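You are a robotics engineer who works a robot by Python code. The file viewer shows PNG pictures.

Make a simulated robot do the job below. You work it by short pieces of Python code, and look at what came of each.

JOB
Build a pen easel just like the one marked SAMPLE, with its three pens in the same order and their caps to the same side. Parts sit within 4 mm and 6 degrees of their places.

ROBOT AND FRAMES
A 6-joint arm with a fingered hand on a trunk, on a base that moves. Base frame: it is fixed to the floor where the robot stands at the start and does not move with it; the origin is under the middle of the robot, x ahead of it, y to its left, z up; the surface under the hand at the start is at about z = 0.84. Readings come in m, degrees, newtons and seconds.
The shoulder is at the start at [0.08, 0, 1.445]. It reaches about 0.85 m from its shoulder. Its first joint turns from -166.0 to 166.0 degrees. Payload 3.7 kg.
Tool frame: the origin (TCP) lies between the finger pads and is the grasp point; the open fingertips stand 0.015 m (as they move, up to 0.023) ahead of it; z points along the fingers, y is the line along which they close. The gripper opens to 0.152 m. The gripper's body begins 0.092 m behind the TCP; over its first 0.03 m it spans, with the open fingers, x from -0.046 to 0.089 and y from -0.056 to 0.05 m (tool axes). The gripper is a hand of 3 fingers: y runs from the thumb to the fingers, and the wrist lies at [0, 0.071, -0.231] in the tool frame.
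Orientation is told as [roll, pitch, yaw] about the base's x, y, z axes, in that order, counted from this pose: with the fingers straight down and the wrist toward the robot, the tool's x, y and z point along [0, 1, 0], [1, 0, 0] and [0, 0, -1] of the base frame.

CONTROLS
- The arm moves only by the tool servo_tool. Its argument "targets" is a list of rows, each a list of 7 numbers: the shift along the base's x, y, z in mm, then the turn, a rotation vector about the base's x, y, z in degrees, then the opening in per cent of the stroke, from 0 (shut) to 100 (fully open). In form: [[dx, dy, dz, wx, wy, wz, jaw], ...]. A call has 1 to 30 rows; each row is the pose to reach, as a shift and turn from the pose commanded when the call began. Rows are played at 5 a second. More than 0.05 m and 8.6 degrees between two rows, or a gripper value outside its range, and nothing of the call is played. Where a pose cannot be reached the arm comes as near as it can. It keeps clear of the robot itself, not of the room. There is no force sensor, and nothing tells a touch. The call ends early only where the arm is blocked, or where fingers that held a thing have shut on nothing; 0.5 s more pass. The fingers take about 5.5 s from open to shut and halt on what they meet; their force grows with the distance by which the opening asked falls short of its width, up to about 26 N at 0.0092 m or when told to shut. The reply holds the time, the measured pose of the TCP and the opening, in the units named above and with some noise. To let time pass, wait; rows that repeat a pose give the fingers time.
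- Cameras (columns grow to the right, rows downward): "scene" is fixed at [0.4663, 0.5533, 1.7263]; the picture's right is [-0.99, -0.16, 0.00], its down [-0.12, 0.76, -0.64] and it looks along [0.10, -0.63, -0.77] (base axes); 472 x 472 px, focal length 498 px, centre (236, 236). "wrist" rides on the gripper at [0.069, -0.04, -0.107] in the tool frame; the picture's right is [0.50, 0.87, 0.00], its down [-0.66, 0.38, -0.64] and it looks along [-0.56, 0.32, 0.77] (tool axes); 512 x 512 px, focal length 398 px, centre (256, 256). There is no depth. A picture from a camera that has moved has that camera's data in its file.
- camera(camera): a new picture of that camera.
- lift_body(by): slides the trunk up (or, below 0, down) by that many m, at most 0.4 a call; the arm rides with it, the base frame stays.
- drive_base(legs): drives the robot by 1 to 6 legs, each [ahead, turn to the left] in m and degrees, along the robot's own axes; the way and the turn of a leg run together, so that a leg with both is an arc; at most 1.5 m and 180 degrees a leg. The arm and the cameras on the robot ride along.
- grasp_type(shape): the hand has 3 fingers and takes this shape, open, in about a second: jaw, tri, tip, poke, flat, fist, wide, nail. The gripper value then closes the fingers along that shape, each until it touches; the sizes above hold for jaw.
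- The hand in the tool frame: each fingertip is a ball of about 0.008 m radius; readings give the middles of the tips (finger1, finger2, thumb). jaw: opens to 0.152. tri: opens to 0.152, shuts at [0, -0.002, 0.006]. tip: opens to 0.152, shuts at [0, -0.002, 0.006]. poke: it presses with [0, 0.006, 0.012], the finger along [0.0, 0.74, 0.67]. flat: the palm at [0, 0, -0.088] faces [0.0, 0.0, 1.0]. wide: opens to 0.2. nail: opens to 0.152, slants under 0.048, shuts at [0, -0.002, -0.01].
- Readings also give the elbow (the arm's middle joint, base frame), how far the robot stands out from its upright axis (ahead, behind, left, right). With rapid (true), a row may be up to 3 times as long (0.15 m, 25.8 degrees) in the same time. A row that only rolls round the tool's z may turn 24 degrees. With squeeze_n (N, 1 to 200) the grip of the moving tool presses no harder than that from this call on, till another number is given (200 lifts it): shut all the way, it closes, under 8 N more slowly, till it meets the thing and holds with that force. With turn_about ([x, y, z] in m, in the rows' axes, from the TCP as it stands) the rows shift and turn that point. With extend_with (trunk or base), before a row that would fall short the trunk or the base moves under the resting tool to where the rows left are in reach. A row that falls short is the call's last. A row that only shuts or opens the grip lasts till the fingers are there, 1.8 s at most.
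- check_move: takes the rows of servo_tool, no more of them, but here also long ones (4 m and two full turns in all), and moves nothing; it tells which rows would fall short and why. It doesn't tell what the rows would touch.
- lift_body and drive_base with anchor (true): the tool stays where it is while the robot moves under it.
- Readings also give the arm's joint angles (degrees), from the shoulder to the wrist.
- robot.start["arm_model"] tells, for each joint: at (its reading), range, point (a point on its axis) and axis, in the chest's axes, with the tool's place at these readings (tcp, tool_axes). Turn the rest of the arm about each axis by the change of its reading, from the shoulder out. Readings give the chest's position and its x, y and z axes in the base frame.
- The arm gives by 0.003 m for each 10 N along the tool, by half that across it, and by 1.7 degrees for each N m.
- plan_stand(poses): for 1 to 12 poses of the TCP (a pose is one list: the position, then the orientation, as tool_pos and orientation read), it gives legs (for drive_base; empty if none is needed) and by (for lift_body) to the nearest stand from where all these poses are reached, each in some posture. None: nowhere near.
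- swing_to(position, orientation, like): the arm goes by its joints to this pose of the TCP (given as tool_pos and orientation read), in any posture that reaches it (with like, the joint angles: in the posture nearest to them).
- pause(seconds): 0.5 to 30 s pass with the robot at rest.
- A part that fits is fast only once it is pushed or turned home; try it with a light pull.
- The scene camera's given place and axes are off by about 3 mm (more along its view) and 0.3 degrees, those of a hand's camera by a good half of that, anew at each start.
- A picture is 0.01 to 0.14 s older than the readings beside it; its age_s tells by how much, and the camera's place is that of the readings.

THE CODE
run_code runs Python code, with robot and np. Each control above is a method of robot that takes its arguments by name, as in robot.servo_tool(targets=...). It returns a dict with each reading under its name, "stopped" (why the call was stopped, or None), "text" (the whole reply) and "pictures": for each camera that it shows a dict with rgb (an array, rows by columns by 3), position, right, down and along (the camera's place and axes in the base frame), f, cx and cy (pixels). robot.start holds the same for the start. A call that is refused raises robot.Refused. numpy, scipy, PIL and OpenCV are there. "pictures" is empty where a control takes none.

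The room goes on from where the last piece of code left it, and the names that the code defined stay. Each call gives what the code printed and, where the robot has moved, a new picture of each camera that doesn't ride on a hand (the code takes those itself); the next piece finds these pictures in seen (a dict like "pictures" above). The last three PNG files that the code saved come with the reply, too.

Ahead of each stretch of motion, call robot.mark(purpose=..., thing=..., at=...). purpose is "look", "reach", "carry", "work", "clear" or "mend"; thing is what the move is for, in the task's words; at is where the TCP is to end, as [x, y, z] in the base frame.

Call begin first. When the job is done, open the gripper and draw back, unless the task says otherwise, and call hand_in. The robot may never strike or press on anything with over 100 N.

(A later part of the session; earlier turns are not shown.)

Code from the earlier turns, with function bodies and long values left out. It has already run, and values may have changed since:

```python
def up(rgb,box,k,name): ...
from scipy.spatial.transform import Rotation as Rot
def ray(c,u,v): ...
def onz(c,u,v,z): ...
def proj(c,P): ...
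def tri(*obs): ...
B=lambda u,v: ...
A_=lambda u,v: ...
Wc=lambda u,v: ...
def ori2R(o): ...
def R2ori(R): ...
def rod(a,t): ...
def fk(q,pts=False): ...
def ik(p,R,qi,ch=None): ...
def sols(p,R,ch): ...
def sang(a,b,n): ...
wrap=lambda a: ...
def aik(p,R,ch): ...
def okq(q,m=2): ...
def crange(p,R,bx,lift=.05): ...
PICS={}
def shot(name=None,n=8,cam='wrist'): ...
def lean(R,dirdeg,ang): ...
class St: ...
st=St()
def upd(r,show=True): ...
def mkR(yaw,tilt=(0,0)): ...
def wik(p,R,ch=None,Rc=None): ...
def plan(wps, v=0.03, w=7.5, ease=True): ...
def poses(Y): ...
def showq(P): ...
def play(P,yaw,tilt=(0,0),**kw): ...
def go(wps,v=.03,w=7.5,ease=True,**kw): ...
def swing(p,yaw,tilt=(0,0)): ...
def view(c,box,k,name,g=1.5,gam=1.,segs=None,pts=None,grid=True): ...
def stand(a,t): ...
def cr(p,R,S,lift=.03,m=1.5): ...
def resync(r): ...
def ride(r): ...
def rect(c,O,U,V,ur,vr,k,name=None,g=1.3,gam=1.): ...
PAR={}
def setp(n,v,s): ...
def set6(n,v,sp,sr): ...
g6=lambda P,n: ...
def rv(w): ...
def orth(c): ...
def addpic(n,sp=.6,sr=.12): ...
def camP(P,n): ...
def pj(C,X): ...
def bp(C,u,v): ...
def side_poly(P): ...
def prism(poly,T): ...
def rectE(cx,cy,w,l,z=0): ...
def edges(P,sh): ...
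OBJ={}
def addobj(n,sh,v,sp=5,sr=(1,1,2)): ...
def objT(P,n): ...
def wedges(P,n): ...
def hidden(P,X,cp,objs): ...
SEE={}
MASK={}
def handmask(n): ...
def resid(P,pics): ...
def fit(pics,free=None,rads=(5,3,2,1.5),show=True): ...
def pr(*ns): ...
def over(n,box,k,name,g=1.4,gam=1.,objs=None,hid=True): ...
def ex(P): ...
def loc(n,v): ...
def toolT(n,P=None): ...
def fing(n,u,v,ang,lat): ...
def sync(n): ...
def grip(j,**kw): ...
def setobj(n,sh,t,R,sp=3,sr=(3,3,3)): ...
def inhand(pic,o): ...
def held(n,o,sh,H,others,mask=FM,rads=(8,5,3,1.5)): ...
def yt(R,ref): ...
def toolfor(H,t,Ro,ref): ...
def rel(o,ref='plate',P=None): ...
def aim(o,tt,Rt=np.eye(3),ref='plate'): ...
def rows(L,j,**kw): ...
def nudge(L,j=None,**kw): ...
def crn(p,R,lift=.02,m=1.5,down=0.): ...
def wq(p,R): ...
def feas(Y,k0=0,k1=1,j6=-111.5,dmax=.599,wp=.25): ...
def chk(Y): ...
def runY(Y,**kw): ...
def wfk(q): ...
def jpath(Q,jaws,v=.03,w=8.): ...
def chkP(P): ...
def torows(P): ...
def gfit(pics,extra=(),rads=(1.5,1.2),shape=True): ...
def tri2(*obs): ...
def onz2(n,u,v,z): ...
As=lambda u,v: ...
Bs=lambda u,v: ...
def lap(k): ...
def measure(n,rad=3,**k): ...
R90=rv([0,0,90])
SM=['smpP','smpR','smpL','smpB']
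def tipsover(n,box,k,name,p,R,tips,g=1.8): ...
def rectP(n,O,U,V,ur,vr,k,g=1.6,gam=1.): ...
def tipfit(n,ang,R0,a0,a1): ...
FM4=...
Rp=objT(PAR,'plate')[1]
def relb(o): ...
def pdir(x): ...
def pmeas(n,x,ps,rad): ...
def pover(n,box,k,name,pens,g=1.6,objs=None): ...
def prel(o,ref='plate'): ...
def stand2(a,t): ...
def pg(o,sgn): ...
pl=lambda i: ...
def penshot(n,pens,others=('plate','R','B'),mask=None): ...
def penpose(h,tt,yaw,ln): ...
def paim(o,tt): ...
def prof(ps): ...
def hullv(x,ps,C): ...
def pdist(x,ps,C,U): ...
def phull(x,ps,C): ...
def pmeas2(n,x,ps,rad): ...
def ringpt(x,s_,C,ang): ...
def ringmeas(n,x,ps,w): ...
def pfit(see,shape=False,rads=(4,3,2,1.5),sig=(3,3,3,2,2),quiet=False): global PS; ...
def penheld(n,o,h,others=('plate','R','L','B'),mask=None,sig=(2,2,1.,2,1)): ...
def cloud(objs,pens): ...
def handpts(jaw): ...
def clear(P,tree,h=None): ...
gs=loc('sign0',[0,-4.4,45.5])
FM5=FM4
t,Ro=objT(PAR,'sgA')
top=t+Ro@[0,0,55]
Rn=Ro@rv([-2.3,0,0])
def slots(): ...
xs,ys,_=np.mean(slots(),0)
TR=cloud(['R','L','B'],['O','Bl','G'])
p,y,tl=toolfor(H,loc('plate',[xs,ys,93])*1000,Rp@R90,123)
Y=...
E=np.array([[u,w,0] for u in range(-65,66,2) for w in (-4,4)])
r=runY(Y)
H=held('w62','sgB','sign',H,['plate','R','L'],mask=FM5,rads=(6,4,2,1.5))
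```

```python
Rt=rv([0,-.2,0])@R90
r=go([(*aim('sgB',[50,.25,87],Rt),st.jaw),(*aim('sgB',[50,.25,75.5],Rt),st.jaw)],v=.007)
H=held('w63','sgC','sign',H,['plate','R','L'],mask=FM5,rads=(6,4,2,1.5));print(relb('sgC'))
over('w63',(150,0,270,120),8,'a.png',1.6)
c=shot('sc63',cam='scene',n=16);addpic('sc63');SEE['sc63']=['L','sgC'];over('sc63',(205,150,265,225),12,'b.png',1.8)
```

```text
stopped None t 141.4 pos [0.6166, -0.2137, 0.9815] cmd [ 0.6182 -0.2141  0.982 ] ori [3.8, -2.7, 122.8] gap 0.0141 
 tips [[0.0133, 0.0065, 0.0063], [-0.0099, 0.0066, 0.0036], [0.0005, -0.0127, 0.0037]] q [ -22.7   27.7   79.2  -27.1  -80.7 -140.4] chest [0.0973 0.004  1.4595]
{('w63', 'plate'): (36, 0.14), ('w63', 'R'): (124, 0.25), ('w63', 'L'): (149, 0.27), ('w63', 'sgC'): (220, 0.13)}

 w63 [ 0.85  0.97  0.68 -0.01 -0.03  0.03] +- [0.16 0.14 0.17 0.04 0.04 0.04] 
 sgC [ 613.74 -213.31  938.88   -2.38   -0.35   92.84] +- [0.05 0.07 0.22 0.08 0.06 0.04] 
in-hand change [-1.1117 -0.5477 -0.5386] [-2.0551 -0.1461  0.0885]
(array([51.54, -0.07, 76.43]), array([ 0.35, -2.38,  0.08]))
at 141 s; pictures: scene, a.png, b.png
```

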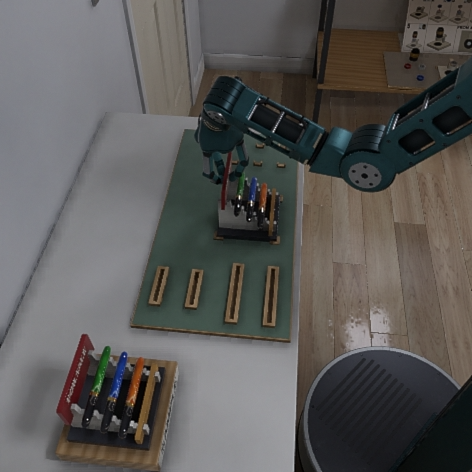

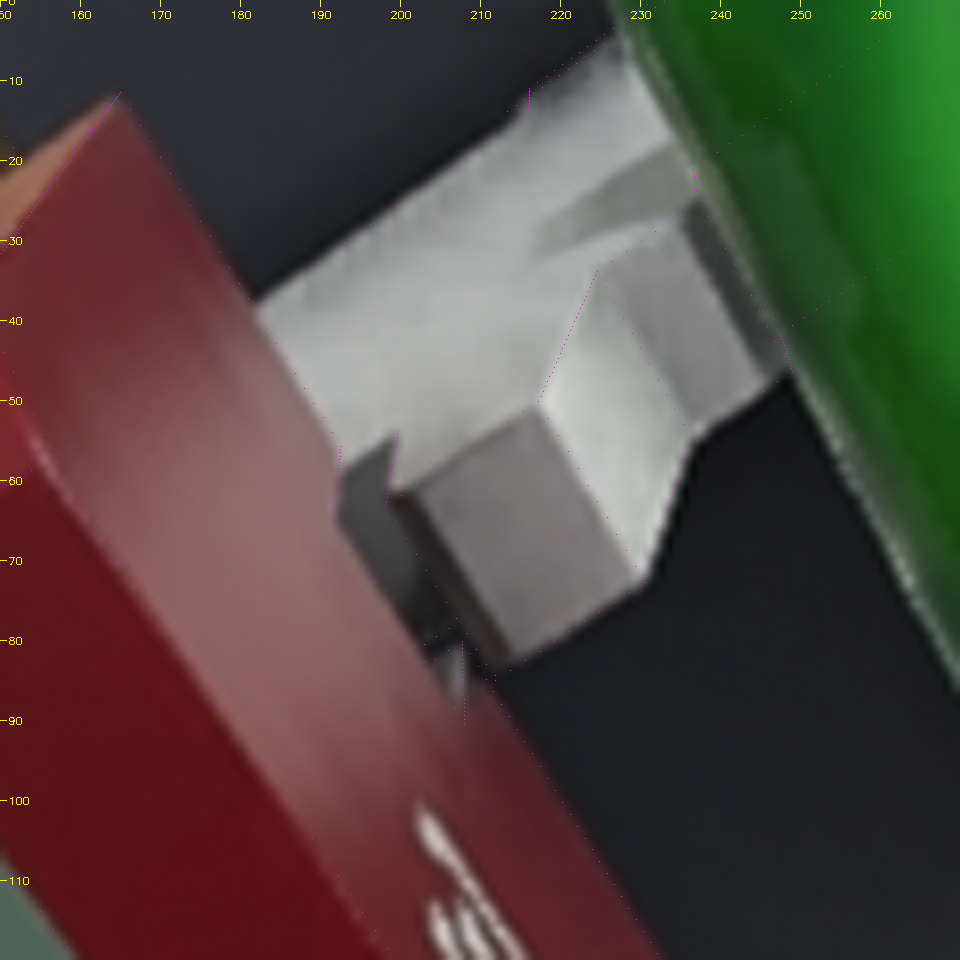

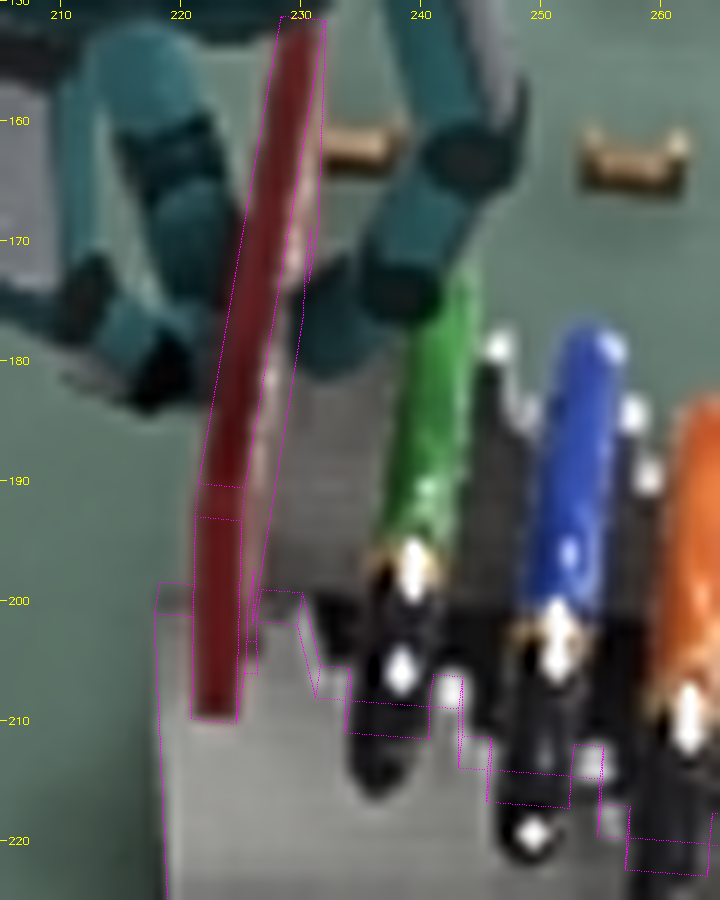

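```python
Rt=rv([.1,-.8,0])@R90
r=rows([aim('sgC',[50.1,.2,z],Rt) for z in (75.5,74,72,70)],st.jaw)
H=held('w64','sgD','sign',H,['plate','R','L'],mask=FM5,rads=(6,4,2,1.5));print(relb('sgD'))
over('w64',(150,0,270,120),8,'a.png',1.6)
```

```text
stopped None t 142.5 pos [0.6164, -0.213, 0.975] cmd [ 0.6179 -0.2137  0.9754] ori [5.6, -3.0, 122.7] gap 0.0151 
 tips [[0.0133, 0.0065, 0.0063], [-0.009, 0.0045, 0.0044], [0.0005, -0.0112, 0.004]] q [ -23.4   28.4   76.3  -28.5  -80.2 -139.7] chest [0.0974 0.0039 1.4595]
{('w64', 'plate'): (39, 0.42), ('w64', 'R'): (130, 0.32), ('w64', 'L'): (150, 0.36), ('w64', 'sgD'): (197, 0.13)}

 w64 [ 0.59 -0.62  0.14  0.04 -0.08  0.02] +- [0.15 0.15 0.16 0.05 0.04 0.05] 
 sgD [ 611.79 -213.44  932.71   -0.21    0.76   92.83] +- [0.05 0.07 0.2  0.08 0.07 0.04] 
in-hand change [ 0.5651 -0.0454 -0.4632] [0.5674 0.4332 0.0757]
(array([49.59, -0.11, 70.26]), array([-0.77, -0.21,  0.07]))
at 143 s; pictures: scene, a.png
```

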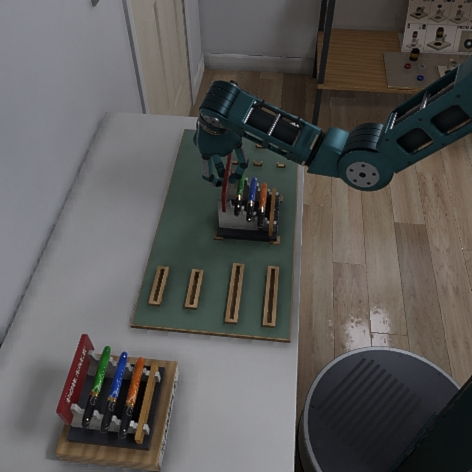

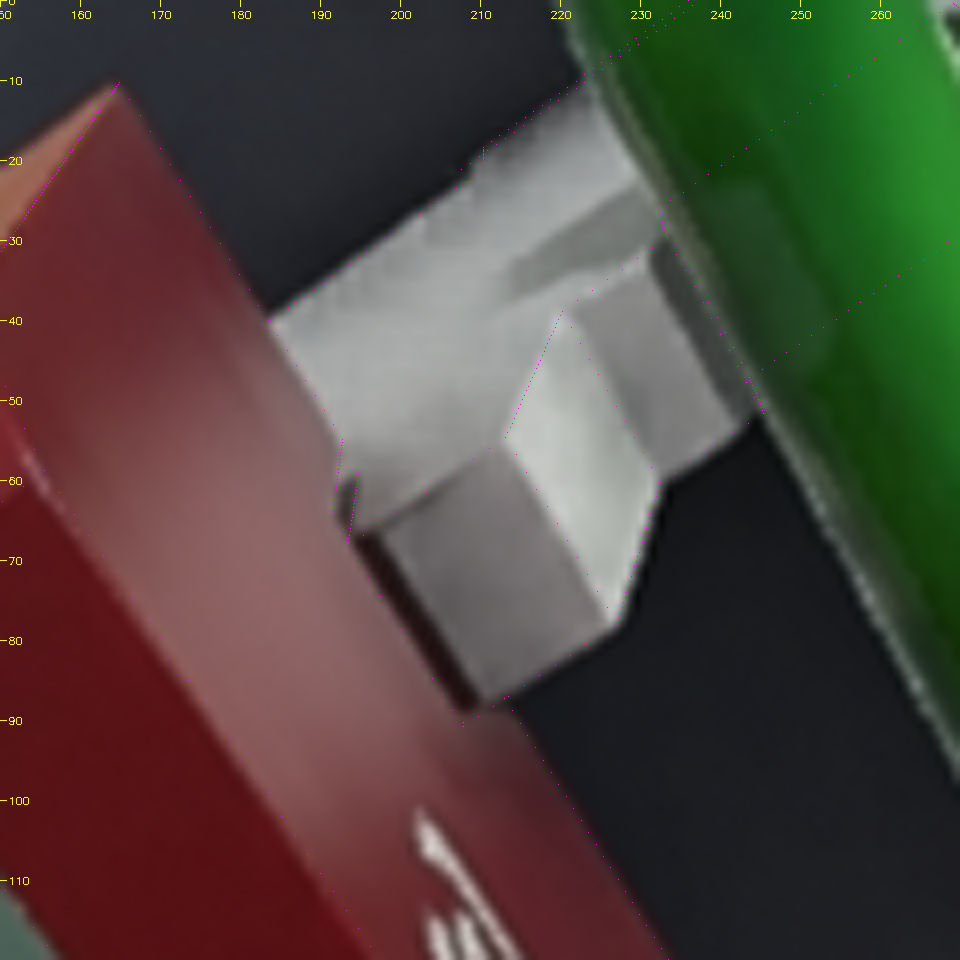

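```python
robot.mark(purpose='work',thing='red sign',at=(st.p+[0,0,-.012]).tolist())
Rt=rv([-.3,-.2,0])@R90
r=rows([aim('sgD',[49.9,.1,z],Rt) for z in (68,65,62,59,57.3)],st.jaw)
H=held('w65','sgE','sign',H,['plate','R','L'],mask=FM5,rads=(8,4,2,1.5));print(relb('sgE'))
over('w65',(150,0,270,120),8,'a.png',1.6)
```

```text
stopped None t 143.9 pos [0.6175, -0.2135, 0.964] cmd [ 0.6183 -0.2138  0.9625] ori [5.3, -3.4, 122.6] gap 0.0154 
 tips [[0.0133, 0.0065, 0.0063], [-0.0085, 0.0045, 0.0025], [0.0005, -0.0112, 0.004]] q [ -23.1   28.7   73.4  -28.2  -78.  -138.6] chest [0.0963 0.0044 1.4597]
{('w65', 'plate'): (23, 0.23), ('w65', 'R'): (155, 0.28), ('w65', 'L'): (178, 0.33), ('w65', 'sgE'): (183, 0.15)}

 w65 [-0.04  1.42 -0.84  0.06 -0.05  0.05] +- [0.12 0.13 0.14 0.05 0.04 0.04] 
 sgE [ 612.41 -213.41  921.66    0.19    0.1    92.79] +- [0.05 0.07 0.19 0.08 0.06 0.04] 
in-hand change [ 0.3085  0.2669 -0.5319] [ 0.3672 -0.2044 -0.0317]
(array([50.21, -0.11, 59.21]), array([-0.11,  0.19,  0.03]))
at 144 s; pictures: scene, a.png
```

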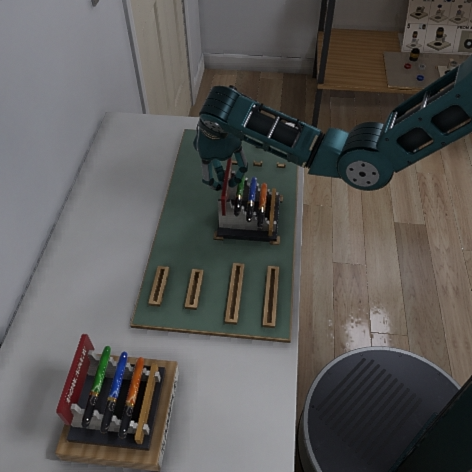

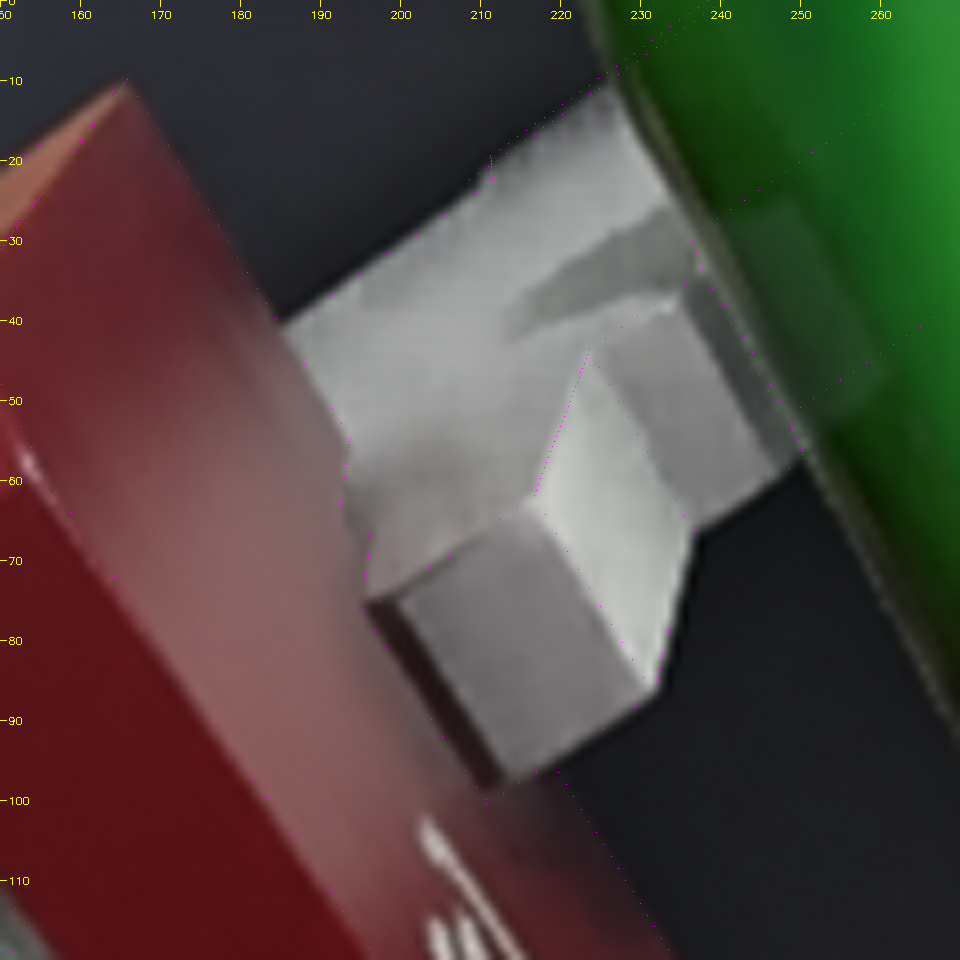

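```python
end=np.array([.55,-.255,1.1])
robot.mark(purpose='clear',thing='red sign',at=end.tolist())
r=grip(23)
TR=cloud(['R','L','B','sgE'],['O','Bl','G'])
Y=plan([(st.p+[.001,0,.04],st.yaw,st.tilt,30),(end,st.yaw,(0,0),70)]);assert chk(Y);clear(poses(Y),TR)
r=runY(Y,squeeze_n=200)
setobj('S','sign',*objT(PAR,'sgE'),2,(2,2,2))
shot('w66');addpic('w66');SEE['w66']=['plate','R','L','B','S'];MASK['w66']=[[(0,120),(60,120),(60,512),(0,512)],[(450,120),(512,120),(512,512),(440,512)]]
shot('sc66',cam='scene',n=20);addpic('sc66')
for o in ('R','L','B'): setobj(o+'f',OBJ[o],*objT(PAR,o),2,(2,2,2))
SEE['w66']=['plate','Rf','Lf','Bf','S'];SEE['sc66']=SEE['w66']+SM+['smpS']
fit(['w66'],free=['w66'],rads=(4,2),show=False);fit(['w66','sc66'],free=['w66','Rf','Lf','Bf','S'],rads=(2,1.5))
pfit({'w66':['O','Bl','G'],'sc66':['O','Bl','G']},sig=(2,2,1,1,1),quiet=True)
def rl(o,ref):
    t,R=objT(PAR,o);t0,R0=objT(PAR,ref);return R0.T@(t-t0),R0.T@R
for a,b in (('Rf','smpR'),('Lf','smpL'),('Bf','smpB'),('S','smpS')):
    (t1,R1),(t2,R2)=rl(a,'plate'),rl(b,'smpP');print(a,'off sample mm',(t1-t2).round(1),'deg',np.degrees(Rot.from_matrix(R1@R2.T).magnitude()).round(1))
for a,b in (('O','sO'),('Bl','sB'),('G','sG')): print(a,(prel(a)[0]-prel(b,'smpP')[0]).round(1),prel(a)[1:])
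view(PICS['w66'],(0,0,512,512),2,'a.png',1.4);view(PICS['sc66'],(200,145,300,250),9,'b.png',1.6);over('sc66',(45,325,190,472),6,'c.png',1.5)
```

```text
stopped None t 144.8 pos [0.6168, -0.2128, 0.9633] cmd [ 0.6183 -0.2138  0.9625] ori [5.4, -3.4, 122.7] gap 0.0349 
 tips [[0.0229, 0.0138, 0.0057], [-0.0227, 0.013, 0.0066], [-0.0005, -0.026, 0.0061]] q [ -23.1   28.6   73.2  -28.2  -77.8 -138.5] chest [0.0967 0.0036 1.4589]
rows 15 max step 0.018 1.0
every row is in reach
fingertips at the last pose, as now bent (base frame): [[0.523, -0.256, 1.094], [0.561, -0.231, 1.094], [0.563, -0.277, 1.094]]
clearance (hand, held) [(5, 99), (6, 99), (14, 99), (24, 99), (35, 99), (46, 99), (57, 99), (67, 99), (76, 99), (84, 99), (92, 99), (98, 99), (103, 99), (105, 99), (106, 99)]
stopped None t 148.2 pos [0.5497, -0.2545, 1.0993] cmd [ 0.55  -0.255  1.1  ] ori [-0.2, 0.4, 122.9] gap 0.1047 
 tips [[0.0531, 0.0302, 0.007], [-0.0532, 0.03, 0.0063], [-0.0006, -0.062, 0.0068]] q [ -13.8   24.6  112.2  -21.5 -100.6 -157. ] chest [0.0967 0.0034 1.4589]
{('w66', 'plate'): (81, 0.16), ('w66', 'Rf'): (156, 0.21), ('w66', 'Lf'): (153, 0.24), ('w66', 'Bf'): (100, 0.22), ('w66', 'S'): (124, 0.12), ('sc66', 'plate'): (61, 0.2), ('sc66', 'Rf'): (17, 0.49), ('sc66', 'Lf'): (27, 0.21), ('sc66', 'Bf'): (40, 0.28), ('sc66', 'S'): (51, 0.17), ('sc66', 'smpP'): (92, 0.22), ('sc66', 'smpR'): (27, 0.23), ('sc66', 'smpL'): (41, 0.24), ('sc66', 'smpB'): (77, 0.17), ('sc66', 'smpS'): (92, 0.1)}
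[('w66', 'O', 292, 0.24, 8, -0.01), ('w66', 'Bl', 295, 0.27, 7, 0.1), ('w66', 'G', 296, 0.41, 5, 0.47), ('sc66', 'O', 74, 0.25, 0, None), ('sc66', 'Bl', 79, 0.45, 0, None), ('sc66', 'G', 74, 0.24, 0, None)]
Rf off sample mm [-0.4  0.2 -0.2] deg 0.5
Lf off sample mm [-0.6 -0.1  0.1] deg 0.2
Bf off sample mm [-0.7 -0.6  0.9] deg 0.6
S off sample mm [-0.4  0.7 -1. ] deg 0.3
O [0.2 0.1 2.4] (np.float64(-0.01), np.float64(-0.72))
Bl [-0.9 -2.   2. ] (np.float64(-0.38), np.float64(-0.74))
G [-0.4 -0.9  0.8] (np.float64(0.13), np.float64(-0.01))
at 148 s; pictures: scene, a.png, b.png, c.png
```

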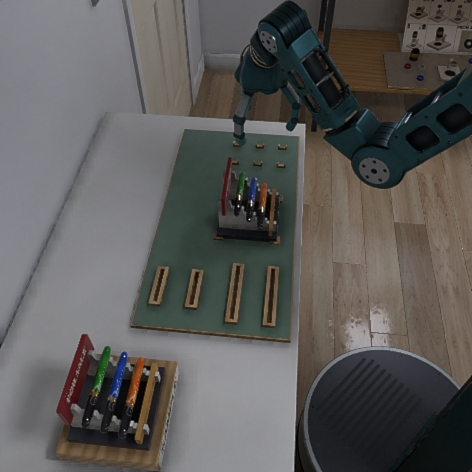

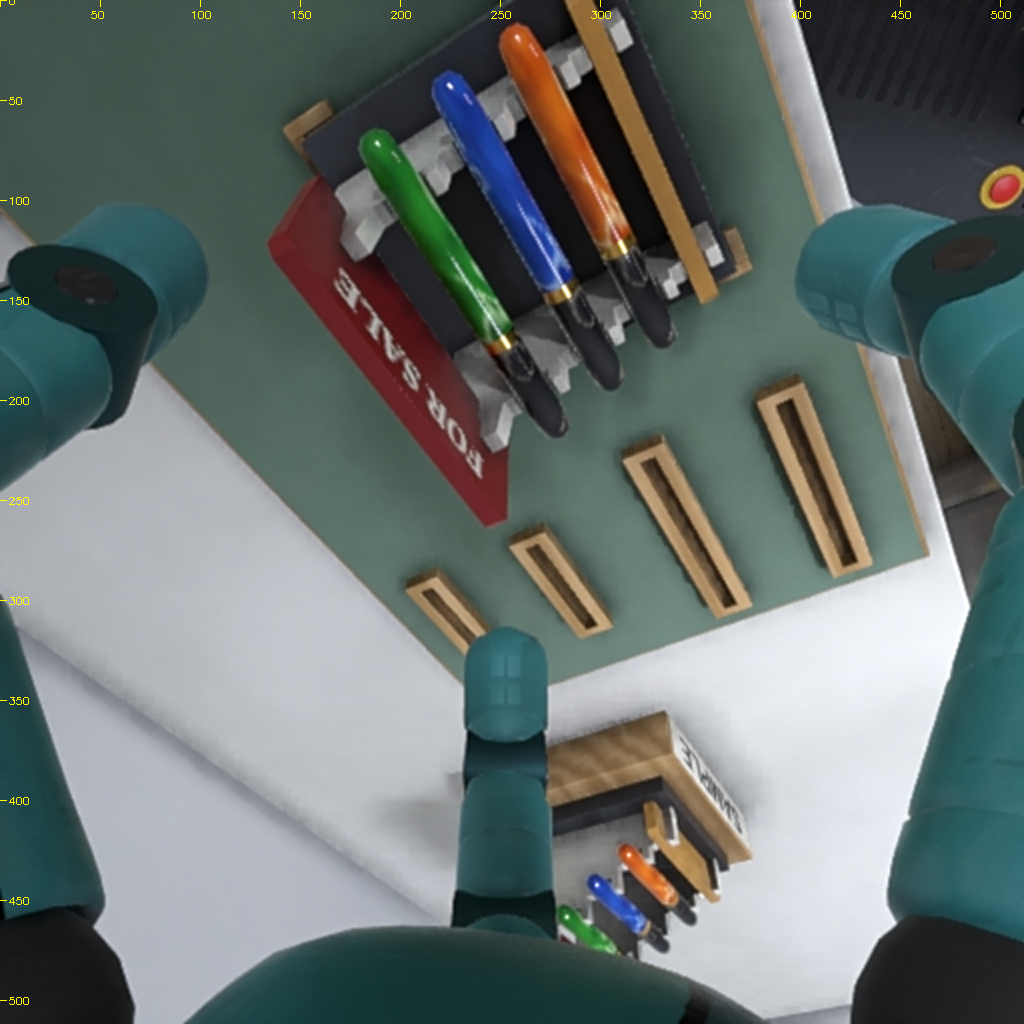

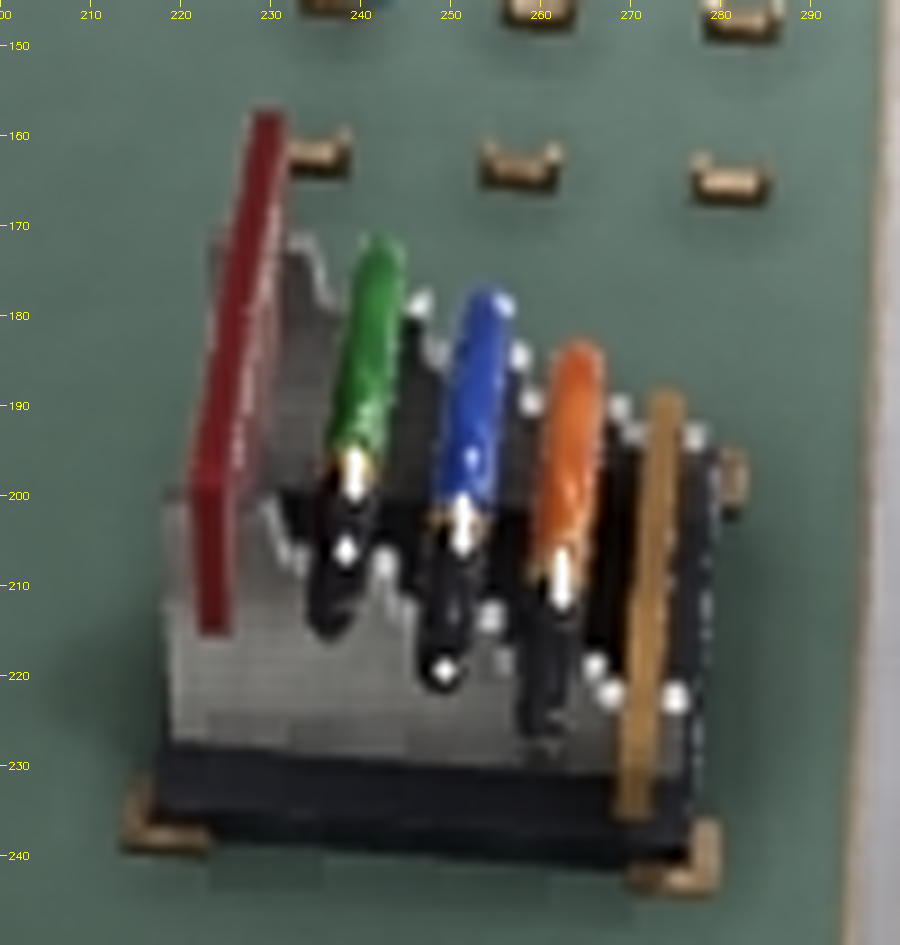

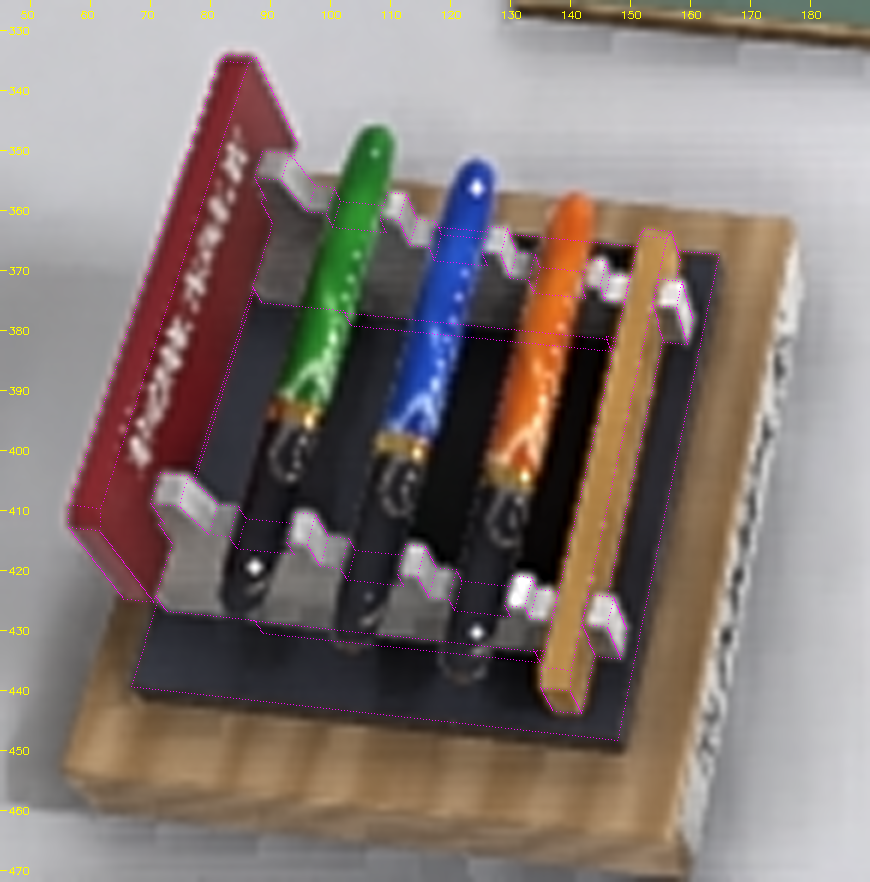

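```python
pfit({n:['O','Bl','G'] for n in ('w59','w62','w65','w66')},sig=(2,2,2,1,1),quiet=True)
for a,b in (('O','sO'),('Bl','sB'),('G','sG')): print(a,prel(a)[0],'off sample',(prel(a)[0]-prel(b,'smpP')[0]).round(1),prel(a)[1:])
pover('w66',(160,0,360,230),5,'a.png',['O','Bl','G'],1.5)
```

```text
[('w59', 'O', 284, 0.27, 8, 0.08), ('w59', 'Bl', 290, 0.32, 8, 0.24), ('w59', 'G', 81, 0.92, 1, -0.85), ('w62', 'O', 149, 0.28, 8, 0.06), ('w62', 'Bl', 186, 0.23, 7, 0.18), ('w62', 'G', 166, 0.47, 7, 0.1), ('w65', 'O', 149, 0.27, 8, 0.01), ('w65', 'Bl', 164, 0.25, 7, 0.01), ('w65', 'G', 150, 0.46, 0, None), ('w66', 'O', 294, 0.49, 8, -0.11), ('w66', 'Bl', 296, 0.49, 7, -0.12), ('w66', 'G', 293, 0.5, 5, -0.18)]
O [-29.26   1.31  33.53] off sample [ 0.8  1.3 -0.4] (np.float64(-0.04), np.float64(0.47))
Bl [-4.28 -0.14 49.73] off sample [-0.2 -0.8 -0.3] (np.float64(-0.25), np.float64(0.28))
G [22.6   0.64 64.46] off sample [ 0.4  0.6 -1.3] (np.float64(-0.01), np.float64(-0.48))
at 148 s; pictures: a.png
```

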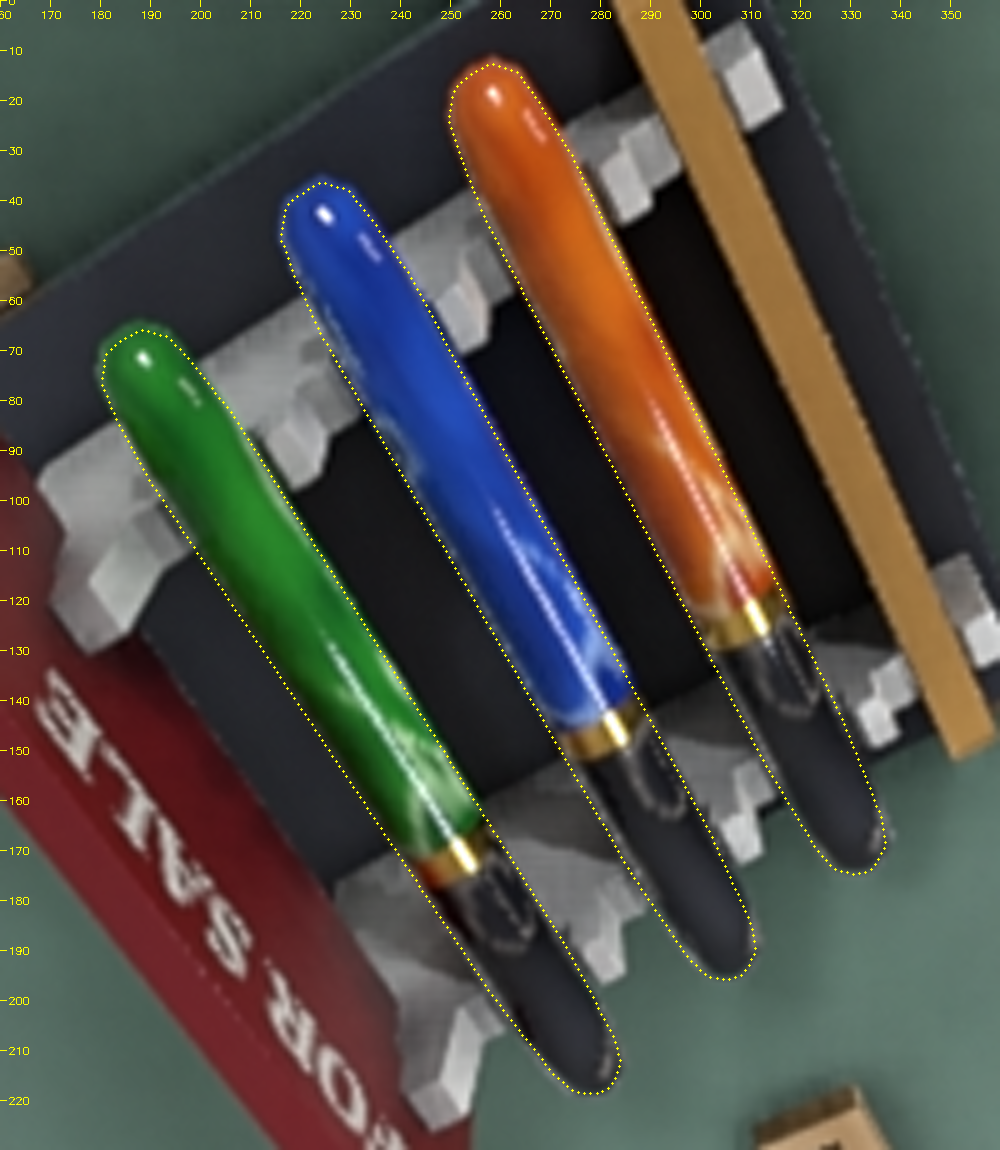

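Request:
hand_in()

```text
Handed in.
```

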